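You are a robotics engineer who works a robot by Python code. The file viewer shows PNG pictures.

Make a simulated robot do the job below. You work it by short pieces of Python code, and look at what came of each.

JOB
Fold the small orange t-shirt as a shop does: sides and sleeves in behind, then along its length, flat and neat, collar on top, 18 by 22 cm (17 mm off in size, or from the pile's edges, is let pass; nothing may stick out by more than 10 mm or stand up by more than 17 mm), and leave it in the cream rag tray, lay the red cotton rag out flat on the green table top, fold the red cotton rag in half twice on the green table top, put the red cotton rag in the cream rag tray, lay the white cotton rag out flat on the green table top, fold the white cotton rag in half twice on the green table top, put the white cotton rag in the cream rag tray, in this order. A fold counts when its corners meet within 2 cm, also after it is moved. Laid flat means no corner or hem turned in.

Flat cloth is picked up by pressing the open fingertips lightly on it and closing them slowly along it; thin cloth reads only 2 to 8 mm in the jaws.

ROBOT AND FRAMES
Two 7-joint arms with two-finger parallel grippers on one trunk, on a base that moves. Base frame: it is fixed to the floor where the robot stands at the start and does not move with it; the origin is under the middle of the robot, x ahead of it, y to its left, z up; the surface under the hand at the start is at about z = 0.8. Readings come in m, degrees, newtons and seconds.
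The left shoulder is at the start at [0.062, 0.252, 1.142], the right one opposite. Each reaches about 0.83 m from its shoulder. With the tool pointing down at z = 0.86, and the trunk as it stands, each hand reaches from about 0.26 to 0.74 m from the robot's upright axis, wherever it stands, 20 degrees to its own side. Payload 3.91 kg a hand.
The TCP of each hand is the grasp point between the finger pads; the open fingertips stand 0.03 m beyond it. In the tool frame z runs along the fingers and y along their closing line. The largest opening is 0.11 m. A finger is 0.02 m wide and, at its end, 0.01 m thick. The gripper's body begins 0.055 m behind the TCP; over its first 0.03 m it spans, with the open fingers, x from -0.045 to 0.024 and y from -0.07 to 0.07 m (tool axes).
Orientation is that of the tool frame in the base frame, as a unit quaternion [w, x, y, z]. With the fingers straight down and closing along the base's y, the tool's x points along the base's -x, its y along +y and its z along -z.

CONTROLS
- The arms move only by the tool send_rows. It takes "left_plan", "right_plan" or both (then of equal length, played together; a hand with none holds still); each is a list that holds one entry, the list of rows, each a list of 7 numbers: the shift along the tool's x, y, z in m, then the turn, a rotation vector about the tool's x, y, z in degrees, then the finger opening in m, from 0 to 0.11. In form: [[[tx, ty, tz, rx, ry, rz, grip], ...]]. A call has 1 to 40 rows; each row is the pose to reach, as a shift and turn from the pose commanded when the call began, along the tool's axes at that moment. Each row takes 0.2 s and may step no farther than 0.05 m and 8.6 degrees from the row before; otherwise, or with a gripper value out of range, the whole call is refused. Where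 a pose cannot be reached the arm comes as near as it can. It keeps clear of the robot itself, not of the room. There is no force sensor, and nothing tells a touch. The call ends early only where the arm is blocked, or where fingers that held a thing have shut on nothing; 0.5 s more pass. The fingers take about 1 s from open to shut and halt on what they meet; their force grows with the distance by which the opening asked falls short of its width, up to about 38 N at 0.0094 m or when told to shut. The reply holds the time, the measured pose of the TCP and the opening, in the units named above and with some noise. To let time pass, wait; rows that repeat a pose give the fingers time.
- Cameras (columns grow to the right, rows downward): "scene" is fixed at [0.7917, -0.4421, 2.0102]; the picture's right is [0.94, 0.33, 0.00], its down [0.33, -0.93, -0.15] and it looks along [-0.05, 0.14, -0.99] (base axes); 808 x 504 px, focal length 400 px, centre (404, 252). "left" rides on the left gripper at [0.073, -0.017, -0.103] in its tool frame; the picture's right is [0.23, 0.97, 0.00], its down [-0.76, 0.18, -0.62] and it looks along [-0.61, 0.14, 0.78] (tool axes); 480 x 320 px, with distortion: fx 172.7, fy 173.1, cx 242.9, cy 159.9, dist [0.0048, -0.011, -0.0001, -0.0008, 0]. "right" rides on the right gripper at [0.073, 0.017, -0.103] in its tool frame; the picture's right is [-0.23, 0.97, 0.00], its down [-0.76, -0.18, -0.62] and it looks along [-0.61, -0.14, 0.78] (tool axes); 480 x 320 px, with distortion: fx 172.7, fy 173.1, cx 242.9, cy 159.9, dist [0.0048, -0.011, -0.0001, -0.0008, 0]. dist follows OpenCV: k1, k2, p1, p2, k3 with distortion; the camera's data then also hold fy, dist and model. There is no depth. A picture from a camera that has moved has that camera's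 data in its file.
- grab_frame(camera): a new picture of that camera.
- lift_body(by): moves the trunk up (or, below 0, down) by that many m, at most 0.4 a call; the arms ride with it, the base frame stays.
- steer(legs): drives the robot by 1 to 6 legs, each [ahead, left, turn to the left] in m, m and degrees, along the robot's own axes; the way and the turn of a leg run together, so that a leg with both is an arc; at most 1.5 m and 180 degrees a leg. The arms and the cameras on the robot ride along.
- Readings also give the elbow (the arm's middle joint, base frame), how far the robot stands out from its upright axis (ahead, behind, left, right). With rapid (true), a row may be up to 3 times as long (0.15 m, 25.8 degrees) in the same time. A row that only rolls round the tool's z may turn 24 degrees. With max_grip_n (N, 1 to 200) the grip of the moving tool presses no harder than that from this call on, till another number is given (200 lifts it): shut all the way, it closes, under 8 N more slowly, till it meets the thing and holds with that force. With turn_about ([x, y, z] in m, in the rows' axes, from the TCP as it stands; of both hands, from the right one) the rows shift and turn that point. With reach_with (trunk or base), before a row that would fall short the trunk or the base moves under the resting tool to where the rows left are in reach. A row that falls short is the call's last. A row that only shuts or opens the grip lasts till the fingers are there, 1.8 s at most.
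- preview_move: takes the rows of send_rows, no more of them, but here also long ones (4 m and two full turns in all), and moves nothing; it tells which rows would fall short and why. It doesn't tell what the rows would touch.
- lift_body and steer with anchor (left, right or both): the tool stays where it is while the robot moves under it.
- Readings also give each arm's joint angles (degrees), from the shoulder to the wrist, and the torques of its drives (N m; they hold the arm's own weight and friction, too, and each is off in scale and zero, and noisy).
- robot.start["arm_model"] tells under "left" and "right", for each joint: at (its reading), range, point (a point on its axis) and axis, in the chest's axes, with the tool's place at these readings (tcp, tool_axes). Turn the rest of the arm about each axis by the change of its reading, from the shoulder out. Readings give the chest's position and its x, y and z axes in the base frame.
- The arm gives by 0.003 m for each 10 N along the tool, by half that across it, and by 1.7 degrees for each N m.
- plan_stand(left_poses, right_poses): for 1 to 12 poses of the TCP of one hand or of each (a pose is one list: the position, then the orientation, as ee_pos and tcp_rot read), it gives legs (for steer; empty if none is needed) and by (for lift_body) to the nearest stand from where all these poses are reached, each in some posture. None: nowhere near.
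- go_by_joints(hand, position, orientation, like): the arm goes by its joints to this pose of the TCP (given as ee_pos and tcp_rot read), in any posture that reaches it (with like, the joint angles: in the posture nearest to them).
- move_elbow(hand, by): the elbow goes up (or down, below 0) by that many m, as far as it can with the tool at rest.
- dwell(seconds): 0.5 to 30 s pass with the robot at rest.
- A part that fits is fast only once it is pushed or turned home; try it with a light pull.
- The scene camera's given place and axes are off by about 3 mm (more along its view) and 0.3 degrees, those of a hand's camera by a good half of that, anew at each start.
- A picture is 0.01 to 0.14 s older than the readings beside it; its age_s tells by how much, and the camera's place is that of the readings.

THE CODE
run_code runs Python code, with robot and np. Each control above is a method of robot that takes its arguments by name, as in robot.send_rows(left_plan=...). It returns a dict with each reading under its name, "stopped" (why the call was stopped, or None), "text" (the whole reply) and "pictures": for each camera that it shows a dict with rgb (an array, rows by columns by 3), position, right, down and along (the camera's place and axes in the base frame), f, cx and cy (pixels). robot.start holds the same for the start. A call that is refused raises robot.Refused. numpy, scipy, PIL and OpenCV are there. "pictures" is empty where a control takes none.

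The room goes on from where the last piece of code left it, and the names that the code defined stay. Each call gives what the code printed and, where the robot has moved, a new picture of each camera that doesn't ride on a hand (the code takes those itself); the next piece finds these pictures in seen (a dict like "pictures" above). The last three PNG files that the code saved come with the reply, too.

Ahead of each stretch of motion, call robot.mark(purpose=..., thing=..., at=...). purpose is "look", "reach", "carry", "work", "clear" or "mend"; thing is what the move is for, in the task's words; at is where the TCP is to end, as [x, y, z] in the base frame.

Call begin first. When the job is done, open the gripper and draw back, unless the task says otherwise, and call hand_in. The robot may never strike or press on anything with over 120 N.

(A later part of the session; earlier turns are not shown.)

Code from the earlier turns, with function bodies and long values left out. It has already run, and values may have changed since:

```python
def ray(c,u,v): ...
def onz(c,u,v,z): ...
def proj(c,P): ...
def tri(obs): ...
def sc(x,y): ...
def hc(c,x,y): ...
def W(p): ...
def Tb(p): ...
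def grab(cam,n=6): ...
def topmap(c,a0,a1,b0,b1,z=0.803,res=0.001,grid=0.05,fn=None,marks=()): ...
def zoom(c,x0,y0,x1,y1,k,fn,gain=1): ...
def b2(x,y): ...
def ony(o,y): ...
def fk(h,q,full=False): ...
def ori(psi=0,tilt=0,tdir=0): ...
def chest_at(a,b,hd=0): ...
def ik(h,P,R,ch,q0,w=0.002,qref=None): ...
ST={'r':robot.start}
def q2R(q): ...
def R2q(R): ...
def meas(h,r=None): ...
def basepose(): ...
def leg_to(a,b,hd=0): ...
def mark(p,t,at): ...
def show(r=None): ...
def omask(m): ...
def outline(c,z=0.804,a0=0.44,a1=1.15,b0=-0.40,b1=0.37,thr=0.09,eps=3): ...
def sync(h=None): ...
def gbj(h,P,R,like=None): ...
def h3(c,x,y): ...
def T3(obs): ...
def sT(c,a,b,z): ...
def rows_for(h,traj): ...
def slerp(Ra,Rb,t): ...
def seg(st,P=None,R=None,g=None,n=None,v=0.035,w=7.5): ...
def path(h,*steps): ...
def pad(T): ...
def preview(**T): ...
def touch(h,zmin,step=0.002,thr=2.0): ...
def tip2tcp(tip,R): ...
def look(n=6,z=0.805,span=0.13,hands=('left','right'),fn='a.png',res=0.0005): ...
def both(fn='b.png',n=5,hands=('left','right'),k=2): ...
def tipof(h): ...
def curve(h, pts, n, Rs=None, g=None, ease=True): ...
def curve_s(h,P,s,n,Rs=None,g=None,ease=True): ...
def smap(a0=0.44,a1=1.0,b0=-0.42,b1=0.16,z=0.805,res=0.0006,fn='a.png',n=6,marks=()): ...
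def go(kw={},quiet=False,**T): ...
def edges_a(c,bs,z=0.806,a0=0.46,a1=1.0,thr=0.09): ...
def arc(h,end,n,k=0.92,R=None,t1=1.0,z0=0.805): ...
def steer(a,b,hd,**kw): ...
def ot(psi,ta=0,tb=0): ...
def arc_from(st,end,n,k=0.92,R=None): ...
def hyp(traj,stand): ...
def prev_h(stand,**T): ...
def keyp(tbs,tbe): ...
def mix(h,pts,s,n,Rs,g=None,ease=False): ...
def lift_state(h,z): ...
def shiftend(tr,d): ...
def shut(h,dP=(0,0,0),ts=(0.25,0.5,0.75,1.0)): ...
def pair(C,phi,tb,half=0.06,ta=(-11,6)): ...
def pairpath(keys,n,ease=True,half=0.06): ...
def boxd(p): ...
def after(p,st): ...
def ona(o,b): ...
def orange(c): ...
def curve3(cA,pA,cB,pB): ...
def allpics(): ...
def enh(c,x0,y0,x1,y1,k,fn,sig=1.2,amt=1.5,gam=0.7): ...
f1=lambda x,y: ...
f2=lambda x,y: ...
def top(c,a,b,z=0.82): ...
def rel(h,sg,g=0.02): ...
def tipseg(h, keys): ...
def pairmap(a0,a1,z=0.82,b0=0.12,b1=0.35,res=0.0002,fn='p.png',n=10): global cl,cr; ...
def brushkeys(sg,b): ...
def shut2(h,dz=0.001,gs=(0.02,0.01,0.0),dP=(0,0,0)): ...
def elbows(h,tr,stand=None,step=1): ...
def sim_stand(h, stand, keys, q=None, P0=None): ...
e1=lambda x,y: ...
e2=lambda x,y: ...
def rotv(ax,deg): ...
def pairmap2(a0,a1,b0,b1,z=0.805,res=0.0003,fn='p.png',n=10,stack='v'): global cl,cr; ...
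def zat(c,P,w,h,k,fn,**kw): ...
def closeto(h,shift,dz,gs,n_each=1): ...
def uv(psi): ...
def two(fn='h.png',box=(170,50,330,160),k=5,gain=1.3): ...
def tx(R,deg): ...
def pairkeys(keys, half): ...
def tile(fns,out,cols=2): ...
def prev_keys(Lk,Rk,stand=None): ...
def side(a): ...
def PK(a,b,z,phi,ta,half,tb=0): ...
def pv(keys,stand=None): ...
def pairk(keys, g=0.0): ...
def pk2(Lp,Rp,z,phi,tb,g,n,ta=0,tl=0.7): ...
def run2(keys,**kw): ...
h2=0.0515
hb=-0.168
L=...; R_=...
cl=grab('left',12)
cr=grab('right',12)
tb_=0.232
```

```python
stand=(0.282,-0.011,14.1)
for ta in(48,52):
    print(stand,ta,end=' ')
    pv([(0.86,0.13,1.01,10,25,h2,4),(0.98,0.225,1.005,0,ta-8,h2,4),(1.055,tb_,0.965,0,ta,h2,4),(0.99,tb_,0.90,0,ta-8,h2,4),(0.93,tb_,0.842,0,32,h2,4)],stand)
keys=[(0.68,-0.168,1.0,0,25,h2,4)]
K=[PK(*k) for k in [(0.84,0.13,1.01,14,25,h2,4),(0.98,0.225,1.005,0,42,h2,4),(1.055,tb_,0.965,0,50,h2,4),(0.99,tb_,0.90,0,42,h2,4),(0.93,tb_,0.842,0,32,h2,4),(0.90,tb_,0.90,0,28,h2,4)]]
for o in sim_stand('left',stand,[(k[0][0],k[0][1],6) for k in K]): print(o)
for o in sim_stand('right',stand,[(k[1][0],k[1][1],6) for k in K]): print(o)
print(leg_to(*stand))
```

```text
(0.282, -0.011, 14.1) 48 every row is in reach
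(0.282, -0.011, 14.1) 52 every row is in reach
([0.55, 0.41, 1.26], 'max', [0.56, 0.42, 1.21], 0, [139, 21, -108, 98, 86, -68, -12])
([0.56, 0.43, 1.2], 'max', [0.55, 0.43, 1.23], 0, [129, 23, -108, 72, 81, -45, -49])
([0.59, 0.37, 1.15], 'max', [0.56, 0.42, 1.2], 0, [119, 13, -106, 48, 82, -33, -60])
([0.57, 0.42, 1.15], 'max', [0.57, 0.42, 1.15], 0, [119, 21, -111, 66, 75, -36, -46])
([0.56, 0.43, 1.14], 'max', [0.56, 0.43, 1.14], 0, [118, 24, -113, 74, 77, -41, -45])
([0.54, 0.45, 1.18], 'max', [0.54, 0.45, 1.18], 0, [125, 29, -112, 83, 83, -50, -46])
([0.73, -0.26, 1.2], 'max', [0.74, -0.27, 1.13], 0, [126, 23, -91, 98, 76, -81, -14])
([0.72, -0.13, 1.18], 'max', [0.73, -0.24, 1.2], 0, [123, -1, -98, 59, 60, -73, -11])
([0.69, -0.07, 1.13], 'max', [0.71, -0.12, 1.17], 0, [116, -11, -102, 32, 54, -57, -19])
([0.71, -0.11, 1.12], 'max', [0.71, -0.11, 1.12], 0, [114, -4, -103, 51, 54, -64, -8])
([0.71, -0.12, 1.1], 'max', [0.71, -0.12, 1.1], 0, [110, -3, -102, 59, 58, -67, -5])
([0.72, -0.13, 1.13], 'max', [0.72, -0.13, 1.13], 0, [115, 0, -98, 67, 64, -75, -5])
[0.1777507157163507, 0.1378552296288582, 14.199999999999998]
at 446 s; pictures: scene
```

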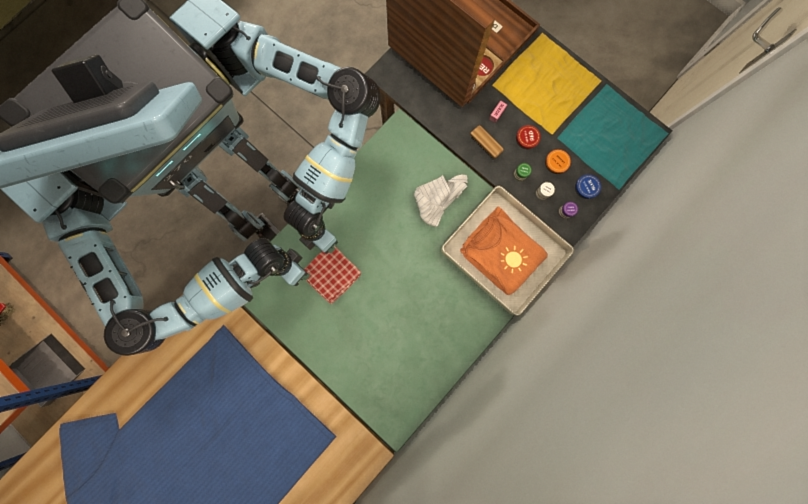

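```python
stand=(0.282,-0.03,14.1); tb_=0.217
pv([(0.86,0.11,1.01,10,25,h2,4),(0.98,0.21,1.005,0,42,h2,4),(1.06,tb_,0.965,0,51,h2,4),(0.995,tb_,0.90,0,43,h2,4),(0.935,tb_,0.842,0,35,h2,4)],stand)
mark('reach','red cotton rag',(0.606,-0.116,0.836))
Lp=(0.609,-0.1175);Rp=(0.605,-0.2195)
run2([pk2(Lp,Rp,0.825,0,4,0.028,2,ta=6),pk2(Lp,Rp,0.8062,0,4,0.028,3,ta=6)])
cl=grab('left',6); cr=grab('right',6); two('h0.png',box=(180,70,320,170),k=5,gain=1.2)
```

```text
every row is in reach
left t 447.3 tip [ 0.6104 -0.1163  0.8054] err mm [ 1.4  1.2 -0.8] deg [-0.1  0.   0.1] open 0.0271 q [ 120   19 -117  100   85  -59   -8] tq [18.83, 1.21, 7.43, -0.05]
right t 447.3 tip [ 0.6059 -0.2196  0.8057] err mm [ 0.8 -0.  -0.5] deg [-0.2 -0.2 -0. ] open 0.0295 q [ 107   22 -100  100   74  -73   -9] tq [13.52, -0.8, 7.12, 0.2]
at 447 s; pictures: scene, h0.png
```

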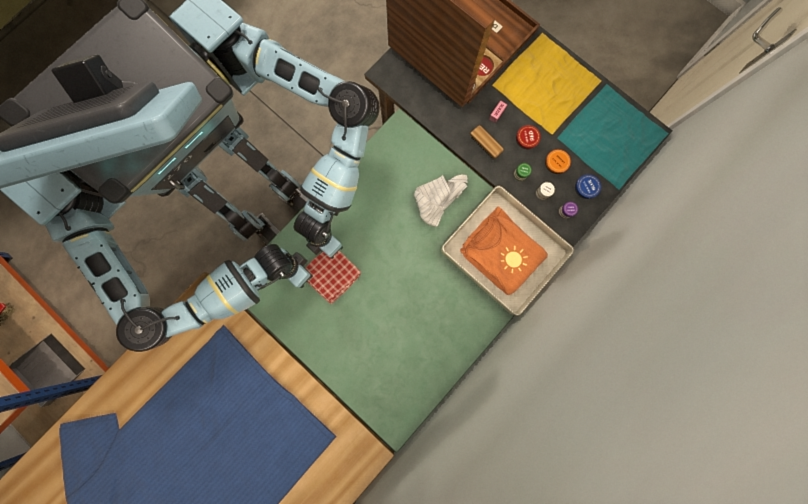

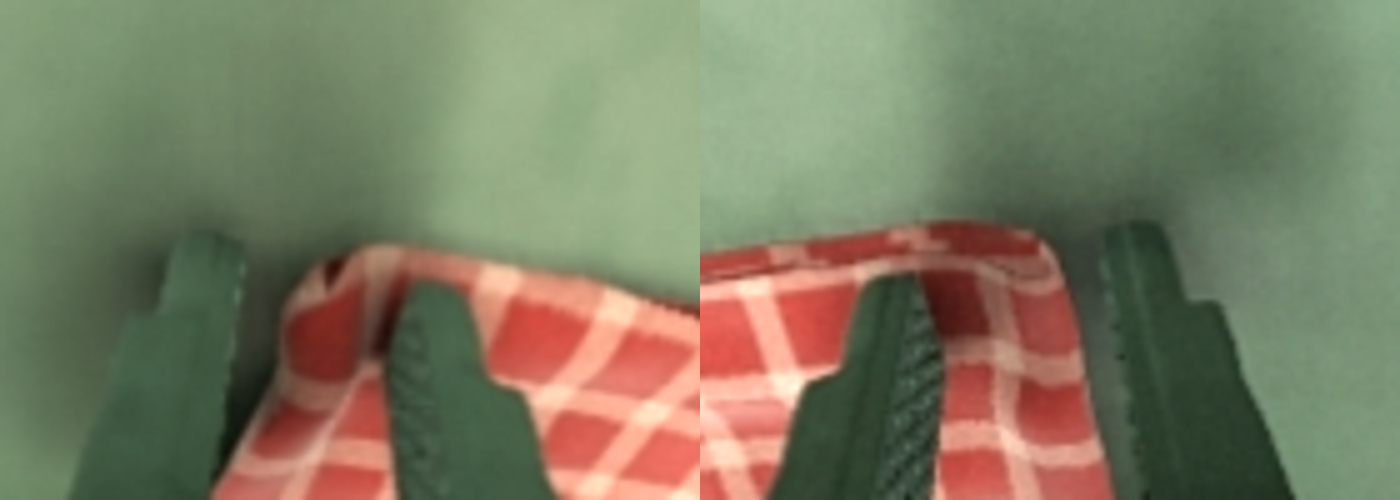

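```python
ks=[]
for i,g in enumerate([0.023,0.018,0.012,0.0,0.0]):
    s=0.0018*(i+1)
    ks.append(pk2((Lp[0]+s,Lp[1]),(Rp[0]+s,Rp[1]),0.8055,0,4,g,1,ta=6))
ks.append(ks[-1])
run2(ks)
cl=grab('left',6); cr=grab('right',6); two('h0.png',box=(180,70,320,170),k=5,gain=1.2)
pairmap2(0.57,0.76,-0.25,-0.08,z=0.808,res=0.00025,stack='h')
```

```text
left t 449.0 tip [ 0.6186 -0.1165  0.805 ] err mm [ 0.8  0.9 -0.5] deg [0.1 0.3 0.2] open 0.006 q [ 120   19 -116   97   86  -60  -10] tq [18.0, 0.66, 6.42, -0.23]
right t 449.0 tip [ 0.6153 -0.2191  0.8054] err mm [ 1.4  0.5 -0.1] deg [-0.2  0.1  0. ] open 0.0091 q [ 107   22 -100   98   74  -73  -11] tq [13.73, 0.74, 6.81, 0.3]
cams [ 0.5897 -0.0356  0.9311] [ 0.5859 -0.3001  0.9307]
at 449 s; pictures: scene, h0.png, p.png
```

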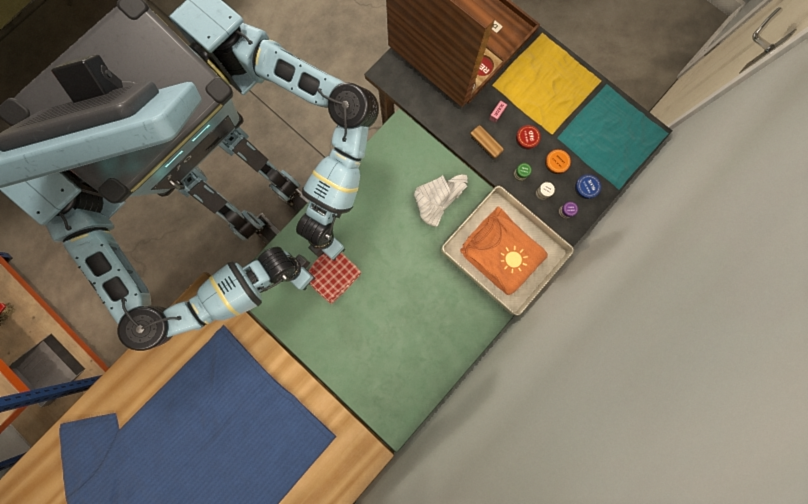

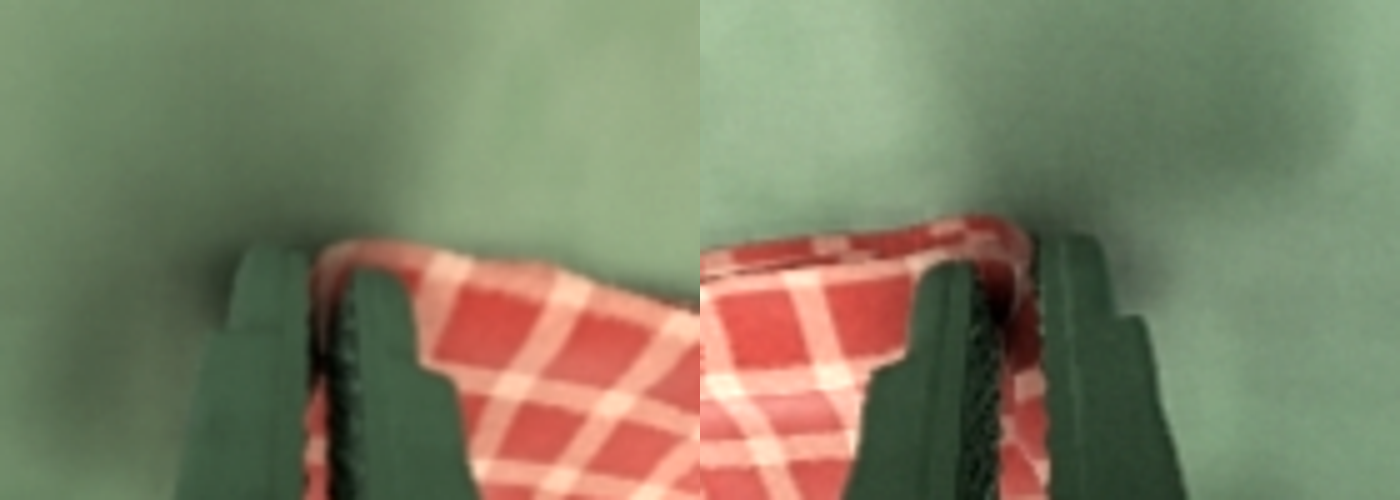

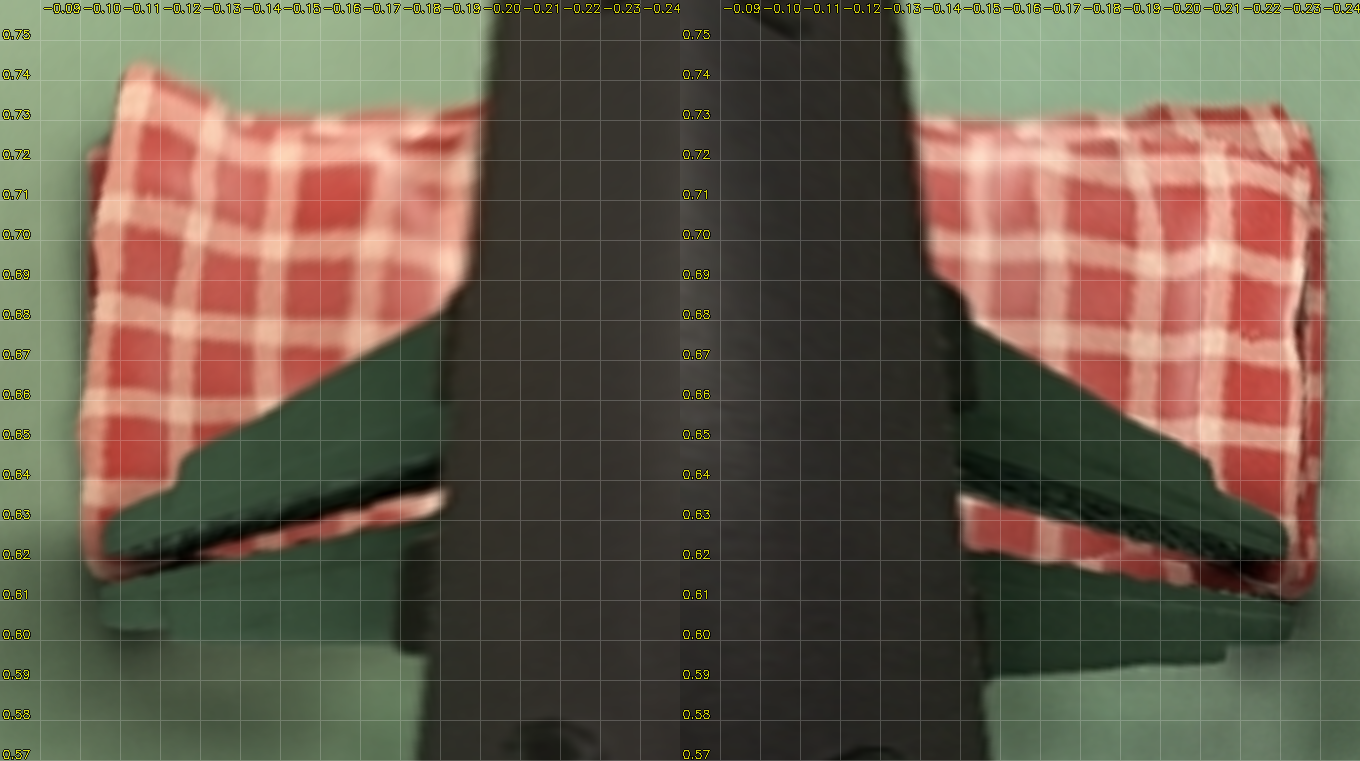

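```python
run2([ks[-1]])
ol,or_=ST['r']['left_opening'],ST['r']['right_opening']
if 0.0012<ol<0.0052 and 0.0012<or_<0.0052:
    mark('carry','red cotton rag',(0.69,-0.117,1.03))
    run2([pk2((0.622,-0.1172),(0.619,-0.2195),0.82,0,4,0.0,1,ta=8),pk2((0.655,-0.117),(0.653,-0.2195),0.90,0,4,0.0,3,ta=16),pk2((0.69,-0.117),(0.689,-0.2195),0.975,0,4,0.0,3,ta=23),pk2((0.70,-0.117),(0.70,-0.2195),1.005,0,4,0.0,2,ta=26)])
    cs=both('b.png',5); cl,cr=cs['left'],cs['right']; two('h.png',box=(170,50,320,150),k=5,gain=1.2)
```

```text
left t 449.3 tip [ 0.6187 -0.1165  0.8049] err mm [ 0.8  0.9 -0.6] deg [0.2 0.2 0.2] open 0.006 q [ 120   19 -116   97   86  -60  -10] tq [18.45, 0.72, 6.36, 0.01]
right t 449.3 tip [ 0.6154 -0.2192  0.8055] err mm [1.3 0.3 0. ] deg [-0.  -0.1 -0.1] open 0.0091 q [ 107   22 -100   98   74  -73  -11] tq [13.81, 0.59, 6.96, 0.04]
at 449 s; pictures: scene
```

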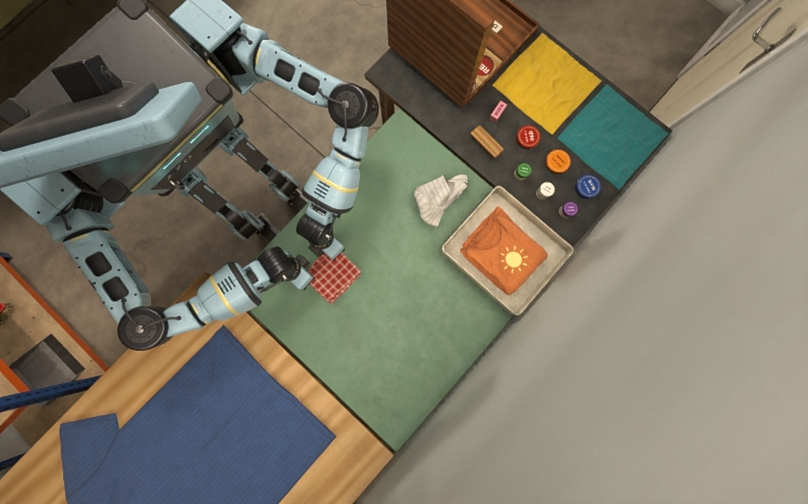

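```python
mark('carry','red cotton rag',(0.69,-0.117,1.03))
run2([pk2((0.622,-0.1172),(0.619,-0.2195),0.82,0,4,0.0,1,ta=8),pk2((0.655,-0.117),(0.653,-0.2195),0.90,0,4,0.0,3,ta=16),pk2((0.69,-0.117),(0.689,-0.2195),0.975,0,4,0.0,3,ta=23),pk2((0.70,-0.117),(0.70,-0.2195),1.005,0,4,0.0,2,ta=26)])
cs=both('b.png',5); cl,cr=cs['left'],cs['right']; two('h.png',box=(170,50,320,150),k=5,gain=1.2)
```

```text
left t 451.7 tip [ 0.7012 -0.1157  1.0042] err mm [ 1.3  1.3 -0.8] deg [ 0.1  0.2 -0. ] open 0.0029 q [ 139   22 -110   99   86  -67  -12] tq [19.76, 1.72, 7.76, -2.27]
right t 451.7 tip [ 0.7015 -0.2195  1.0042] err mm [ 1.5 -0.1 -0.8] deg [0.1 0.  0.1] open 0.0089 q [125  23 -92  99  74 -80 -13] tq [14.68, 0.03, 8.02, -1.51]
at 452 s; pictures: scene, b.png, h.png
```

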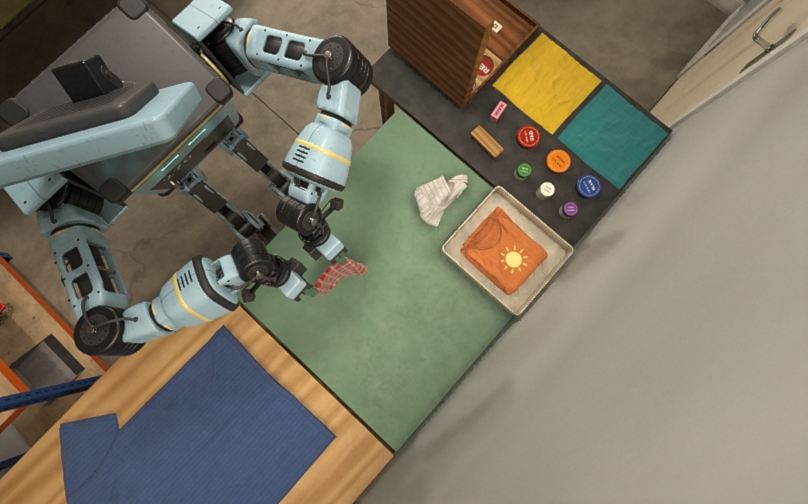

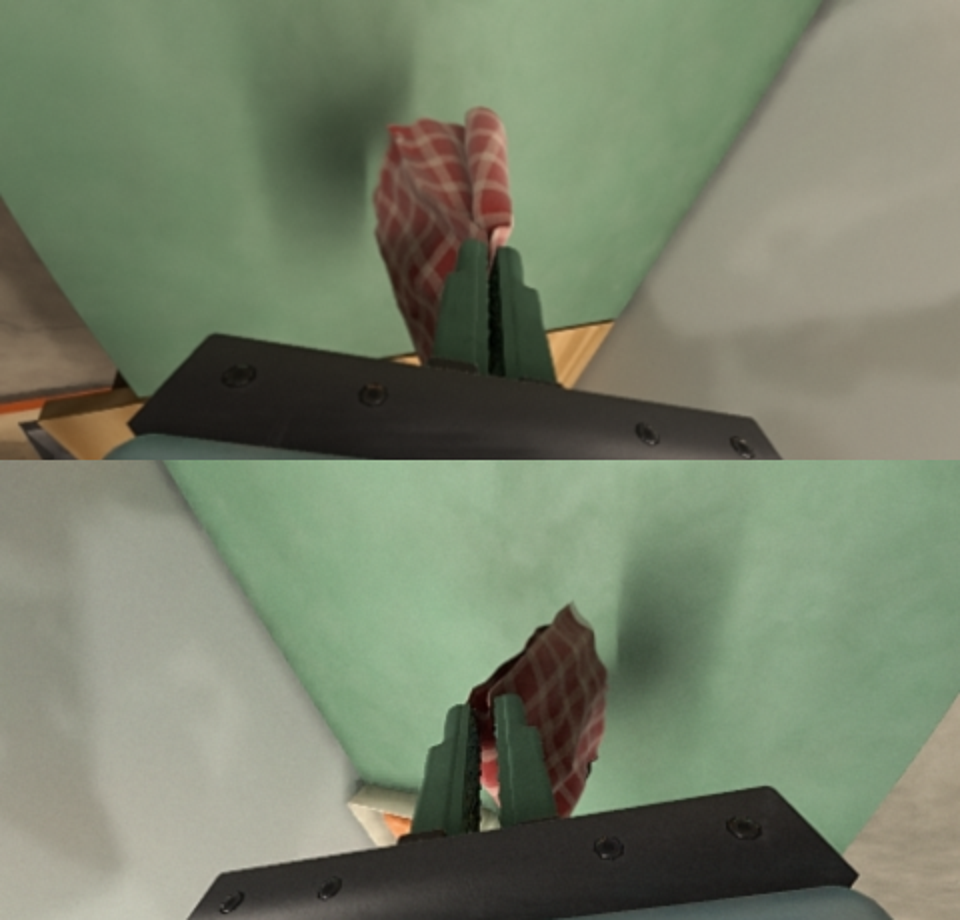

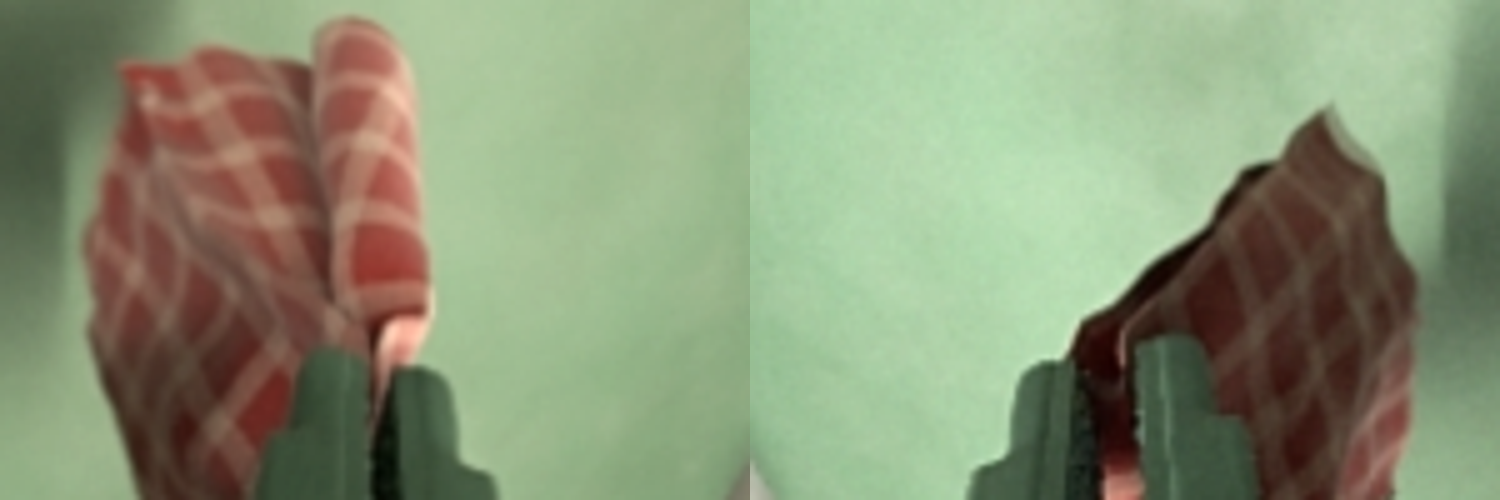

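```python
c=grab('scene',12); cl=grab('left',8); cr=grab('right',8)
topmap(c,0.62,0.82,-0.27,-0.02,0.93,0.00025,0.02,'a.png')
two('h.png',box=(170,40,320,190),k=5,gain=1.25)
for nm,c_,pts in(('L',cl,[(120,65),(355,18),(200,50),(85,240),(425,300),(310,70)]),('R',cr,[(1330-750,105),(1385-750,180),(1418-750,290),(1250-750,165)])):
    for x,y in pts:
        u,v=170+(x+.5)/5-.5,50+(y+.5)/5-.5
        print(nm,(x,y),[Tb(onz(c_,u,v,z)).round(3)[:2].tolist() for z in(0.89,0.92,0.95,0.98)])
```

```text
L (120, 65) [[0.683, -0.099], [0.676, -0.09], [0.669, -0.082], [0.662, -0.073]]
L (355, 18) [[0.74, -0.082], [0.725, -0.075], [0.71, -0.069], [0.696, -0.063]]
L (200, 50) [[0.701, -0.094], [0.692, -0.086], [0.682, -0.078], [0.673, -0.07]]
L (85, 240) [[0.675, -0.142], [0.669, -0.127], [0.663, -0.113], [0.657, -0.098]]
L (425, 300) [[0.784, -0.159], [0.763, -0.142], [0.743, -0.125], [0.722, -0.108]]
L (310, 70) [[0.73, -0.095], [0.717, -0.087], [0.703, -0.079], [0.69, -0.07]]
R (580, 105) [[0.694, -0.228], [0.685, -0.238], [0.677, -0.248], [0.668, -0.258]]
R (635, 180) [[0.681, -0.21], [0.674, -0.222], [0.668, -0.235], [0.661, -0.247]]
R (668, 290) [[0.673, -0.18], [0.667, -0.196], [0.662, -0.213], [0.656, -0.229]]
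R (500, 165) [[0.716, -0.215], [0.704, -0.227], [0.693, -0.239], [0.681, -0.25]]
at 453 s; pictures: a.png, h.png
```

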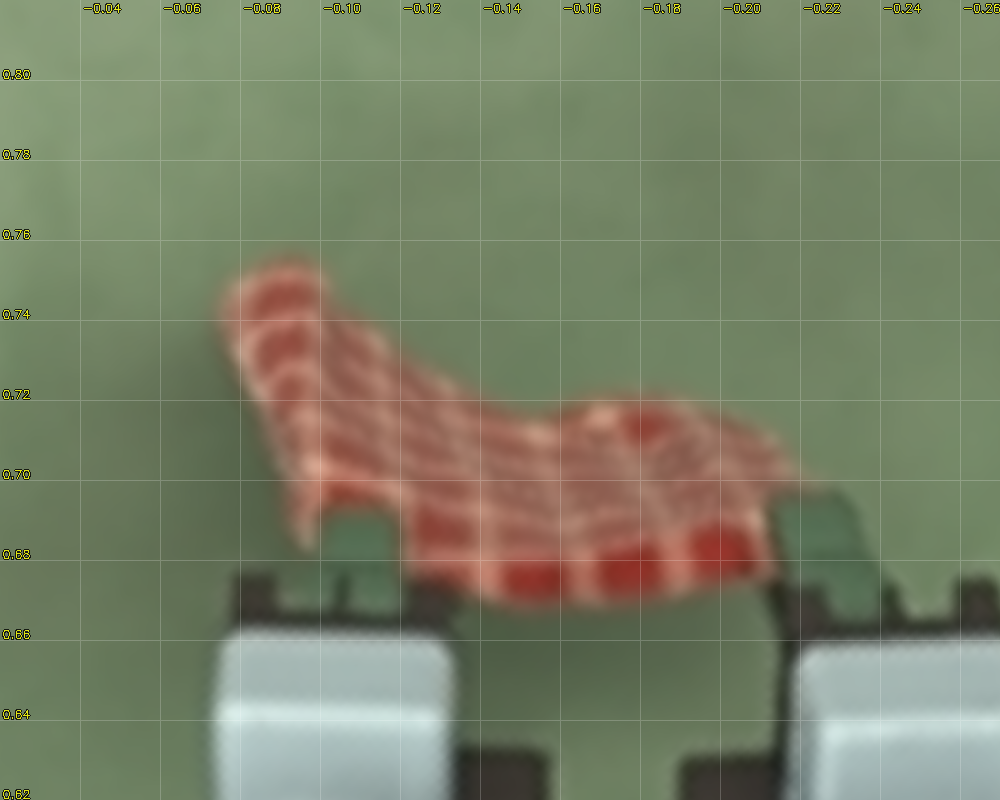

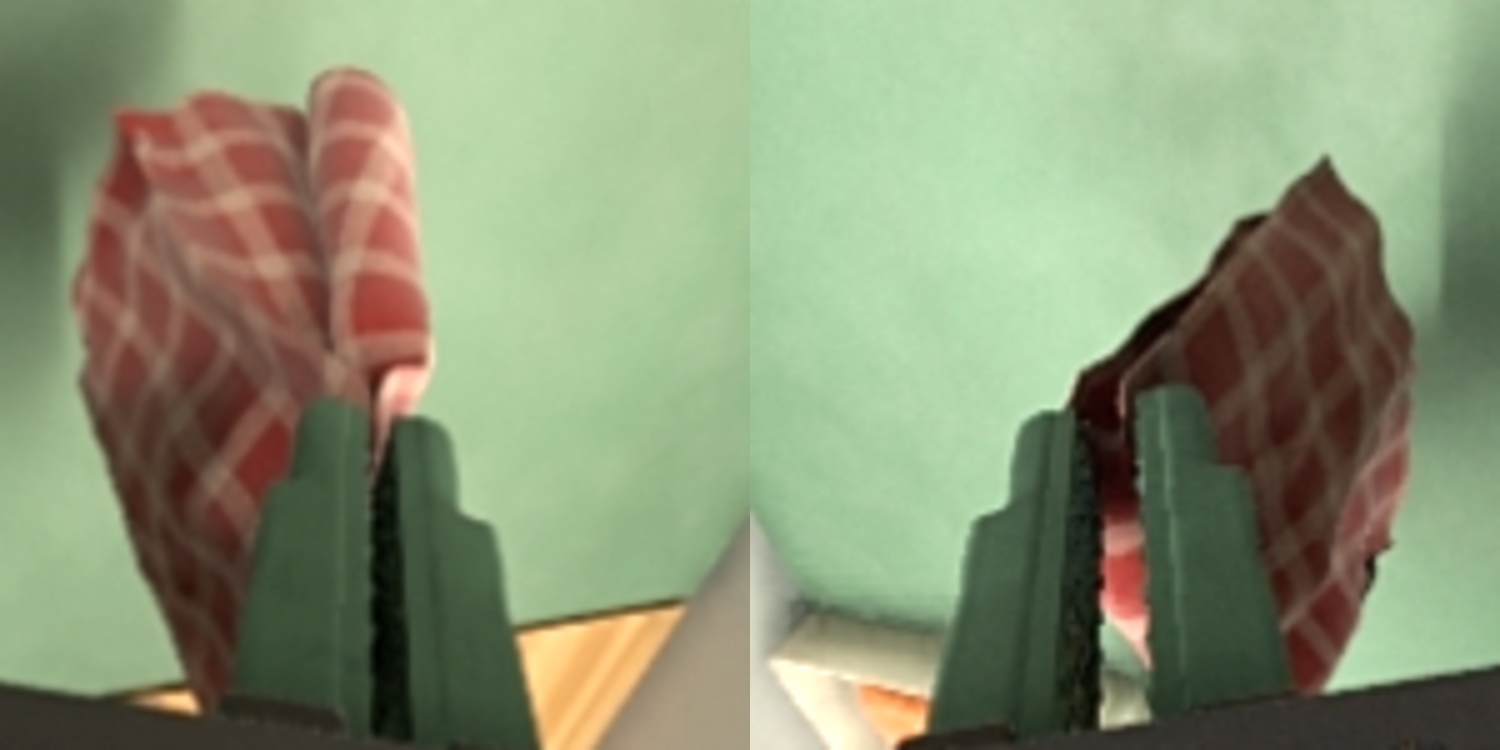

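```python
mark('carry','red cotton rag',(0.82,0.16,1.03))
steer(0.282,-0.03,14.1)
print(tipof('left'),tipof('right'))
cs=both('b.png',4)
```

```text
['stands out: [0.59, 0.29, 0.42, 0.41]']
t 455.3 stopped None base [ 0.285 -0.037 13.8  ] chest [ 0.327 -0.023  1.155]
  left [0.8196 0.157  1.0308] z [ 0.43  0.04 -0.9 ] x [-0.21  0.98 -0.06] open 0.0029 q [138.8, 21.5, -109.5, 98.8, 85.5, -66.5, -11.7] elb [0.55 0.39 1.26]
  right [0.8447 0.0518 1.0304] z [ 0.41  0.18 -0.9 ] x [ 0.27 -0.96 -0.06] open 0.0086 q [125.0, 22.9, -92.2, 98.7, 74.2, -79.8, -13.3] elb [ 0.73 -0.29  1.2 ]
[0.8325 0.158  1.0037] [0.857  0.057  1.0035]
at 456 s; pictures: scene, b.png
```

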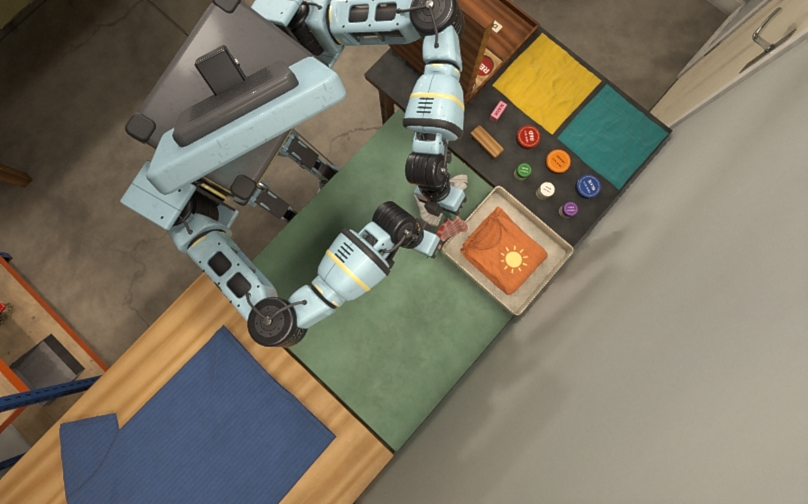

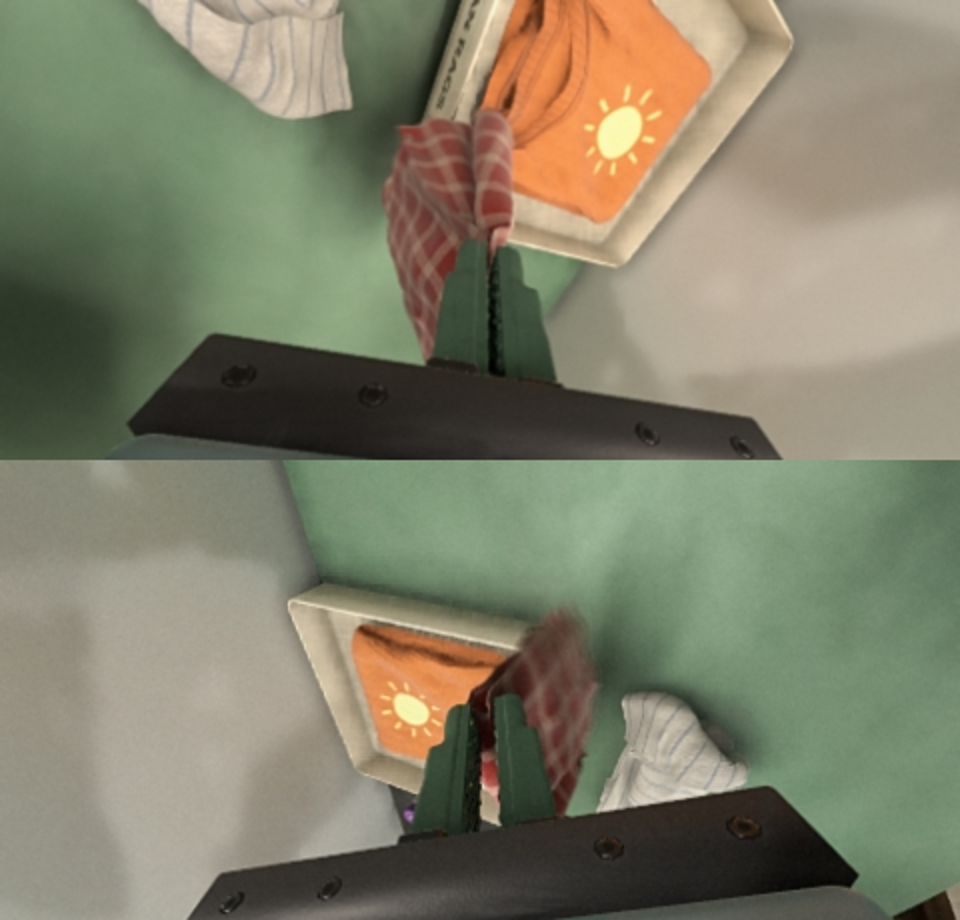

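```python
h2=0.0513; tb_=0.215
def pairk7(keys,g=0.0):
    L,R_=pairk(keys,g); 
    L=[[p+0.03*R[:,2]-0.03*tx(R,0.7)[:,2],tx(R,0.7),gg] for p,R,gg in L]
    return L,R_
keysT=[(0.90,0.15,1.008,9,33,h2,4,3),(0.985,0.205,1.0,2,44,h2,4,4),(1.045,tb_,0.975,0,52,h2,4,3),(1.062,tb_,0.958,0,54,h2,4,2),(1.058,tb_,0.946,0,53,h2,4,2),
 (1.028,tb_,0.933,0,50,h2,4,1),(1.0,tb_,0.921,0,47,h2,4,1),(0.968,tb_,0.886,0,43,h2,4,3),(0.943,tb_,0.857,0,39,h2,4,3),(0.93,tb_,0.845,0,36,h2,4,2)]
L,R_=pairk(keysT)
r=preview(left=L,right=R_)
print([e[0] for e in elbows('left',L,step=3)])
if 'every row' in r['text'] and max(e[0][1] for e in elbows('left',L,step=2))<=0.425:
    mark('carry','red cotton rag',(0.912,0.266,0.869))
    go(left=L,right=R_); show()
    cl=grab('left',12); cr=grab('right',12)
    fl=zat(cl,(0.995,0.275,0.835),120,80,7,'l2.png'); fr=zat(cr,(0.995,0.155,0.835),120,80,7,'r2.png'); tile(['l2.png','r2.png'],'h.png')
    c=smap(0.85,1.16,0.10,0.40,z=0.835,res=0.0003,n=12)
```

```text
every row is in reach
[[0.55, 0.39, 1.25], [0.55, 0.41, 1.24], [0.56, 0.4, 1.21], [0.58, 0.37, 1.17], [0.59, 0.36, 1.15], [0.57, 0.4, 1.16], [0.56, 0.41, 1.15], [0.55, 0.42, 1.14], [0.55, 0.42, 1.14]]
left t 462.8 tip [0.9295 0.2659 0.8454] err mm [-0.5 -0.4  0.4] deg [ 0. -0.  0.] open 0.0029 q [ 118   27 -116   79   68  -37  -36] tq [21.33, 0.63, 7.5, -1.21]
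right t 462.8 tip [0.9297 0.1632 0.8456] err mm [-0.3 -0.4  0.6] deg [-0.1 -0.  -0. ] open 0.0089 q [ 108   -4 -102   60   52  -68   -2] tq [16.19, -1.69, 6.11, -0.8]
t 462.8 stopped None base [ 0.285 -0.036 13.8  ] chest [ 0.327 -0.023  1.154]
  left [0.9119 0.268  0.8696] z [ 0.59 -0.07 -0.81] x [ 0.04  1.   -0.06] open 0.0029 q [118.2, 27.2, -116.0, 79.0, 68.4, -37.0, -36.4] elb [0.55 0.42 1.14]
  right [0.9121 0.1612 0.8698] z [ 0.59  0.07 -0.81] x [ 0.04 -1.   -0.05] open 0.0089 q [108.3, -3.7, -101.8, 59.7, 52.0, -68.2, -1.7] elb [ 0.71 -0.14  1.1 ]
l2.png 228 68 7
r2.png 138 69 7
at 463 s; pictures: scene, h.png, a.png
```

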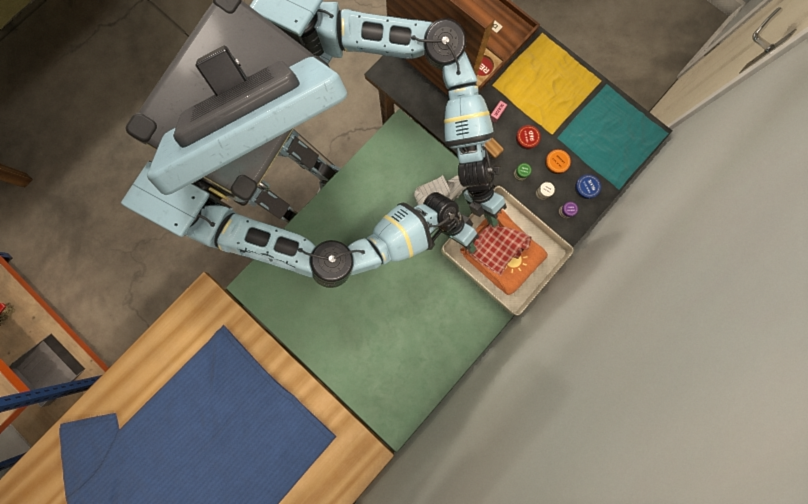

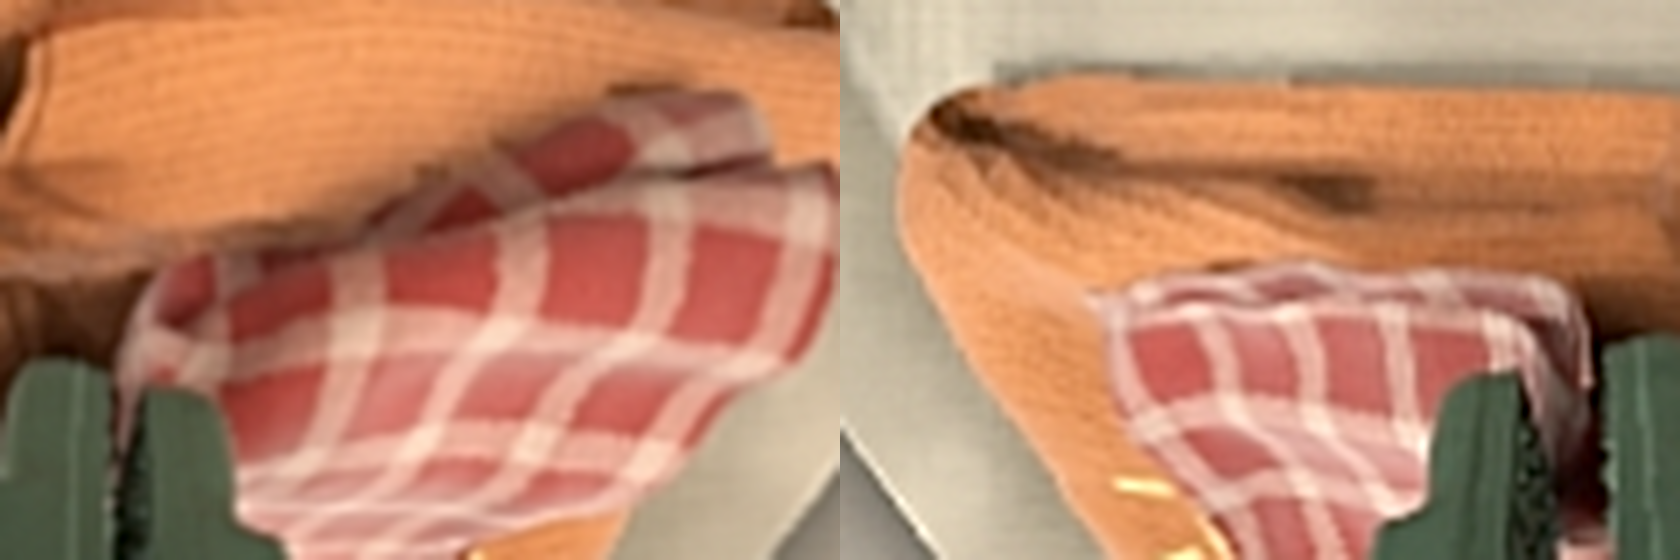

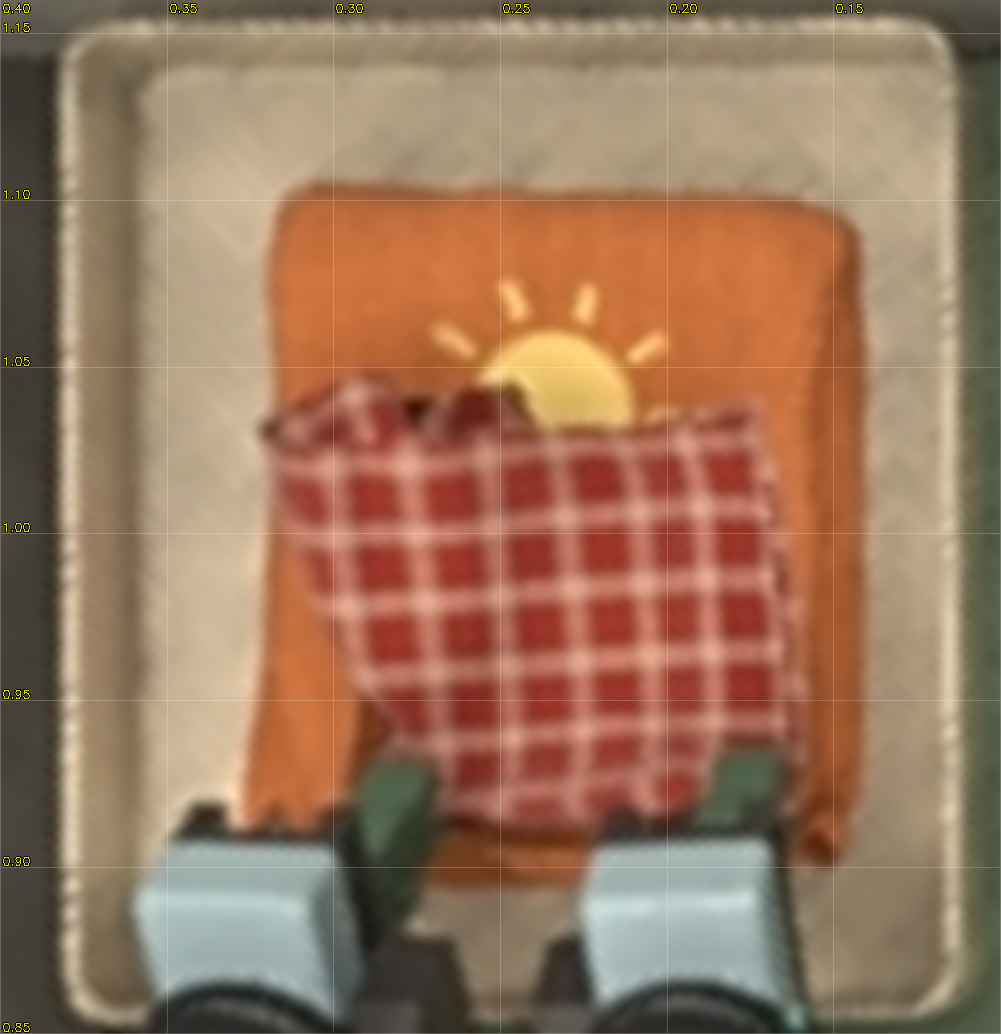

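```python
enh(cl,215,55,375,165,6,'l2.png',amt=0.6,gam=0.85); enh(cr,130,65,290,175,6,'r2.png',amt=0.6,gam=0.8); tile(['l2.png','r2.png'],'h.png')
c=grab('scene',24); topmap(c,0.89,1.07,0.14,0.34,0.84,0.0002,0.02,'a.png')
```

```text
at 463 s; pictures: h.png, a.png
```

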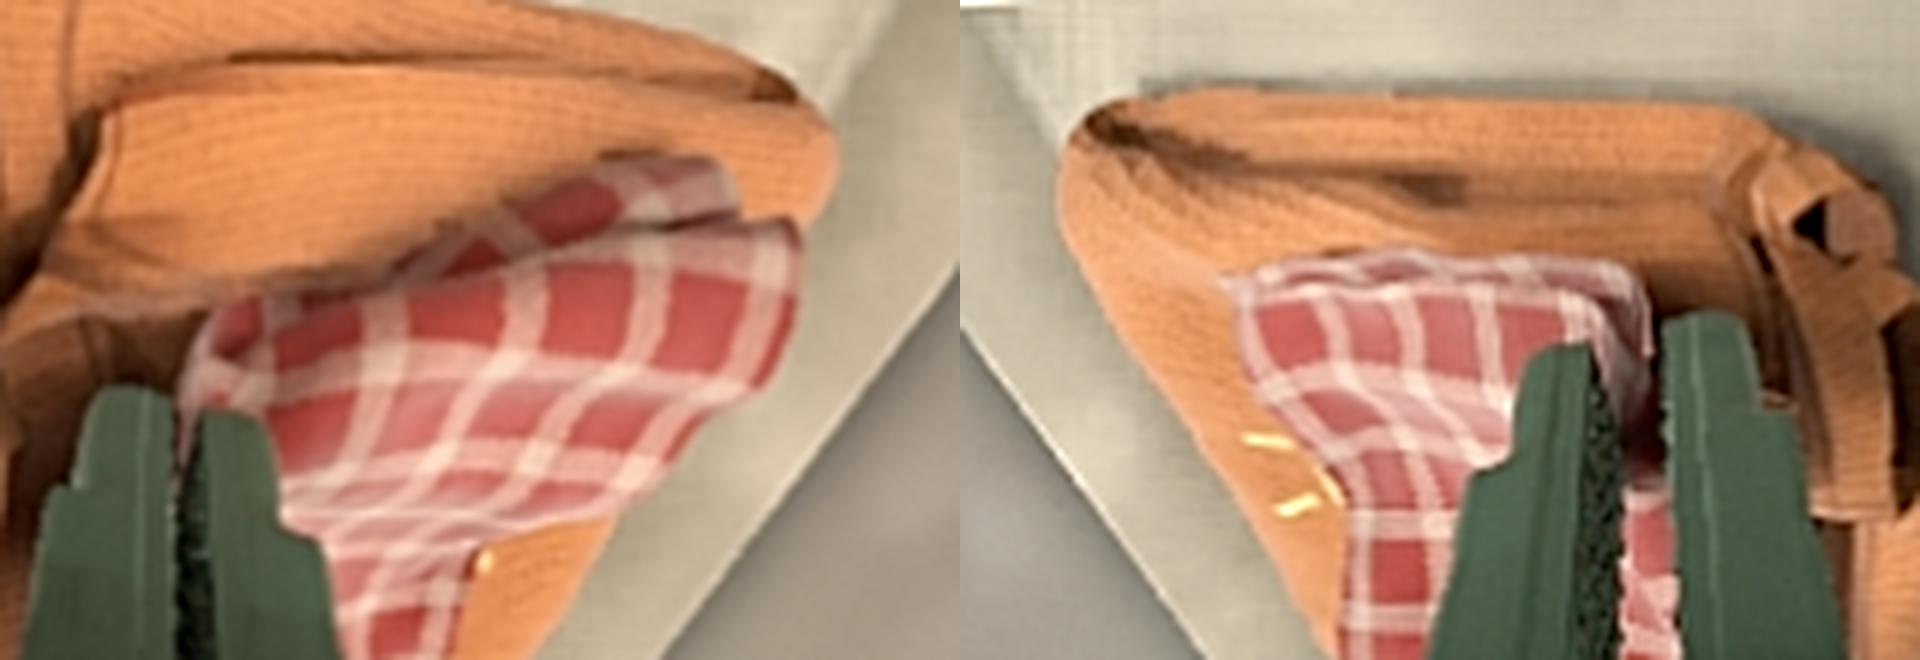

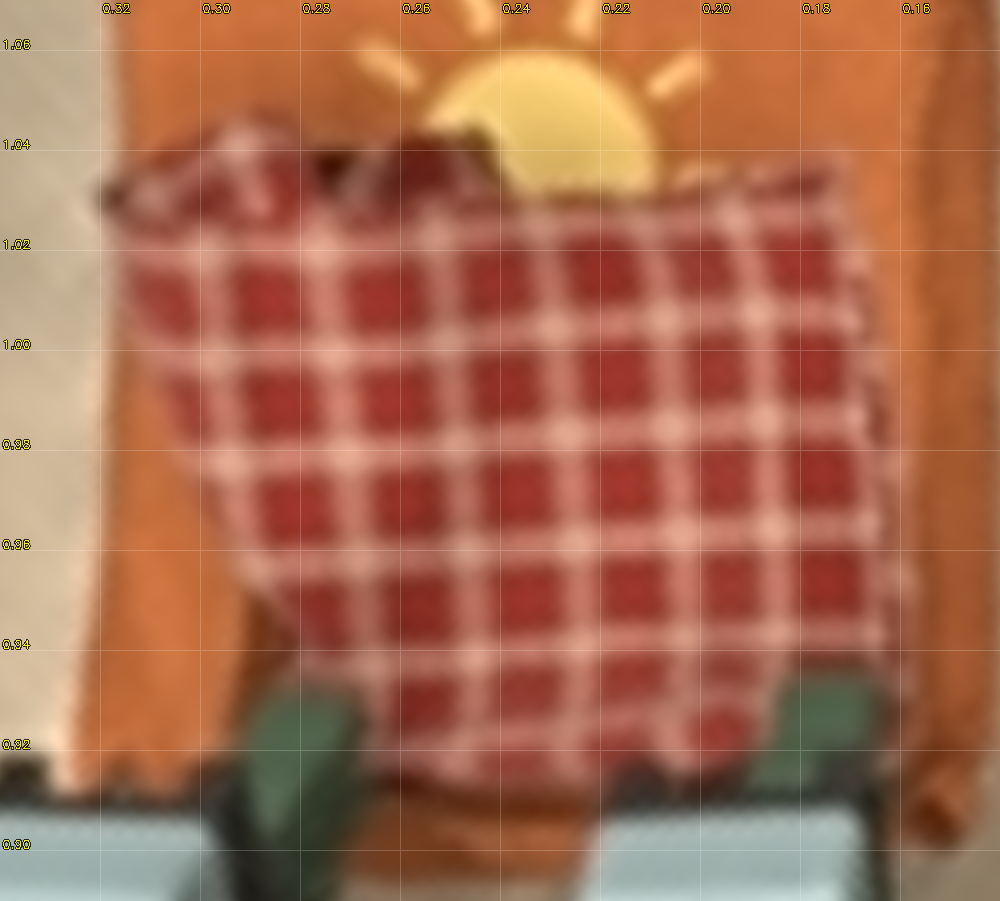

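```python
keysU=[(0.945,tb_,0.868,0,39,h2,4,2),(0.975,tb_,0.92,0,44,h2,4,2),(0.995,0.21,0.99,0,46,h2,4,3),(0.985,0.19,1.05,4,45,h2,4,3),(0.93,0.14,1.07,10,39,h2,4,3),(0.87,0.10,1.07,13.8,34,h2,4,3)]
L,R_=pairk(keysU)
r=preview(left=L,right=R_)
E=elbows('left',L,step=2); print([e[0] for e in E])
if 'every row' in r['text'] and max(e[0][1] for e in E)<=0.425:
    mark('mend','red cotton rag',(0.84,0.146,1.095))
    go(left=L,right=R_); show()
    cs=both('b.png',4)
    c=smap(0.75,1.16,0.0,0.40,z=0.83,res=0.0004,n=8)
```

```text
every row is in reach
[[0.55, 0.42, 1.15], [0.56, 0.42, 1.16], [0.56, 0.41, 1.18], [0.56, 0.41, 1.19], [0.56, 0.4, 1.22], [0.55, 0.39, 1.24], [0.55, 0.38, 1.27], [0.55, 0.38, 1.28], [0.54, 0.38, 1.29]]
left t 466.7 tip [0.8567 0.1493 1.0709] err mm [-1.1 -0.5  0.9] deg [ 0.2  0.  -0.4] open 0.0029 q [ 143   20 -107   97   82  -68  -11] tq [18.44, 1.57, 7.48, -3.42]
right t 466.7 tip [0.882  0.0497 1.0706] err mm [-0.3 -0.4  0.6] deg [-0.1 -0.  -0. ] open 0.0086 q [130  24 -89  98  72 -81 -16] tq [14.93, -0.08, 7.94, -1.39]
t 466.7 stopped None base [ 0.285 -0.036 13.8  ] chest [ 0.327 -0.023  1.156]
  left [0.8399 0.1474 1.0957] z [ 0.56  0.06 -0.83] x [-0.19  0.98 -0.06] open 0.0029 q [143.3, 19.9, -106.7, 97.0, 82.0, -68.2, -11.2] elb [0.55 0.38 1.29]
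  right [0.8662 0.0437 1.0954] z [ 0.53  0.2  -0.83] x [ 0.28 -0.96 -0.06] open 0.0086 q [129.6, 24.5, -89.4, 98.5, 71.7, -81.3, -15.5] elb [ 0.73 -0.3   1.22]
at 467 s; pictures: scene, b.png, a.png
```

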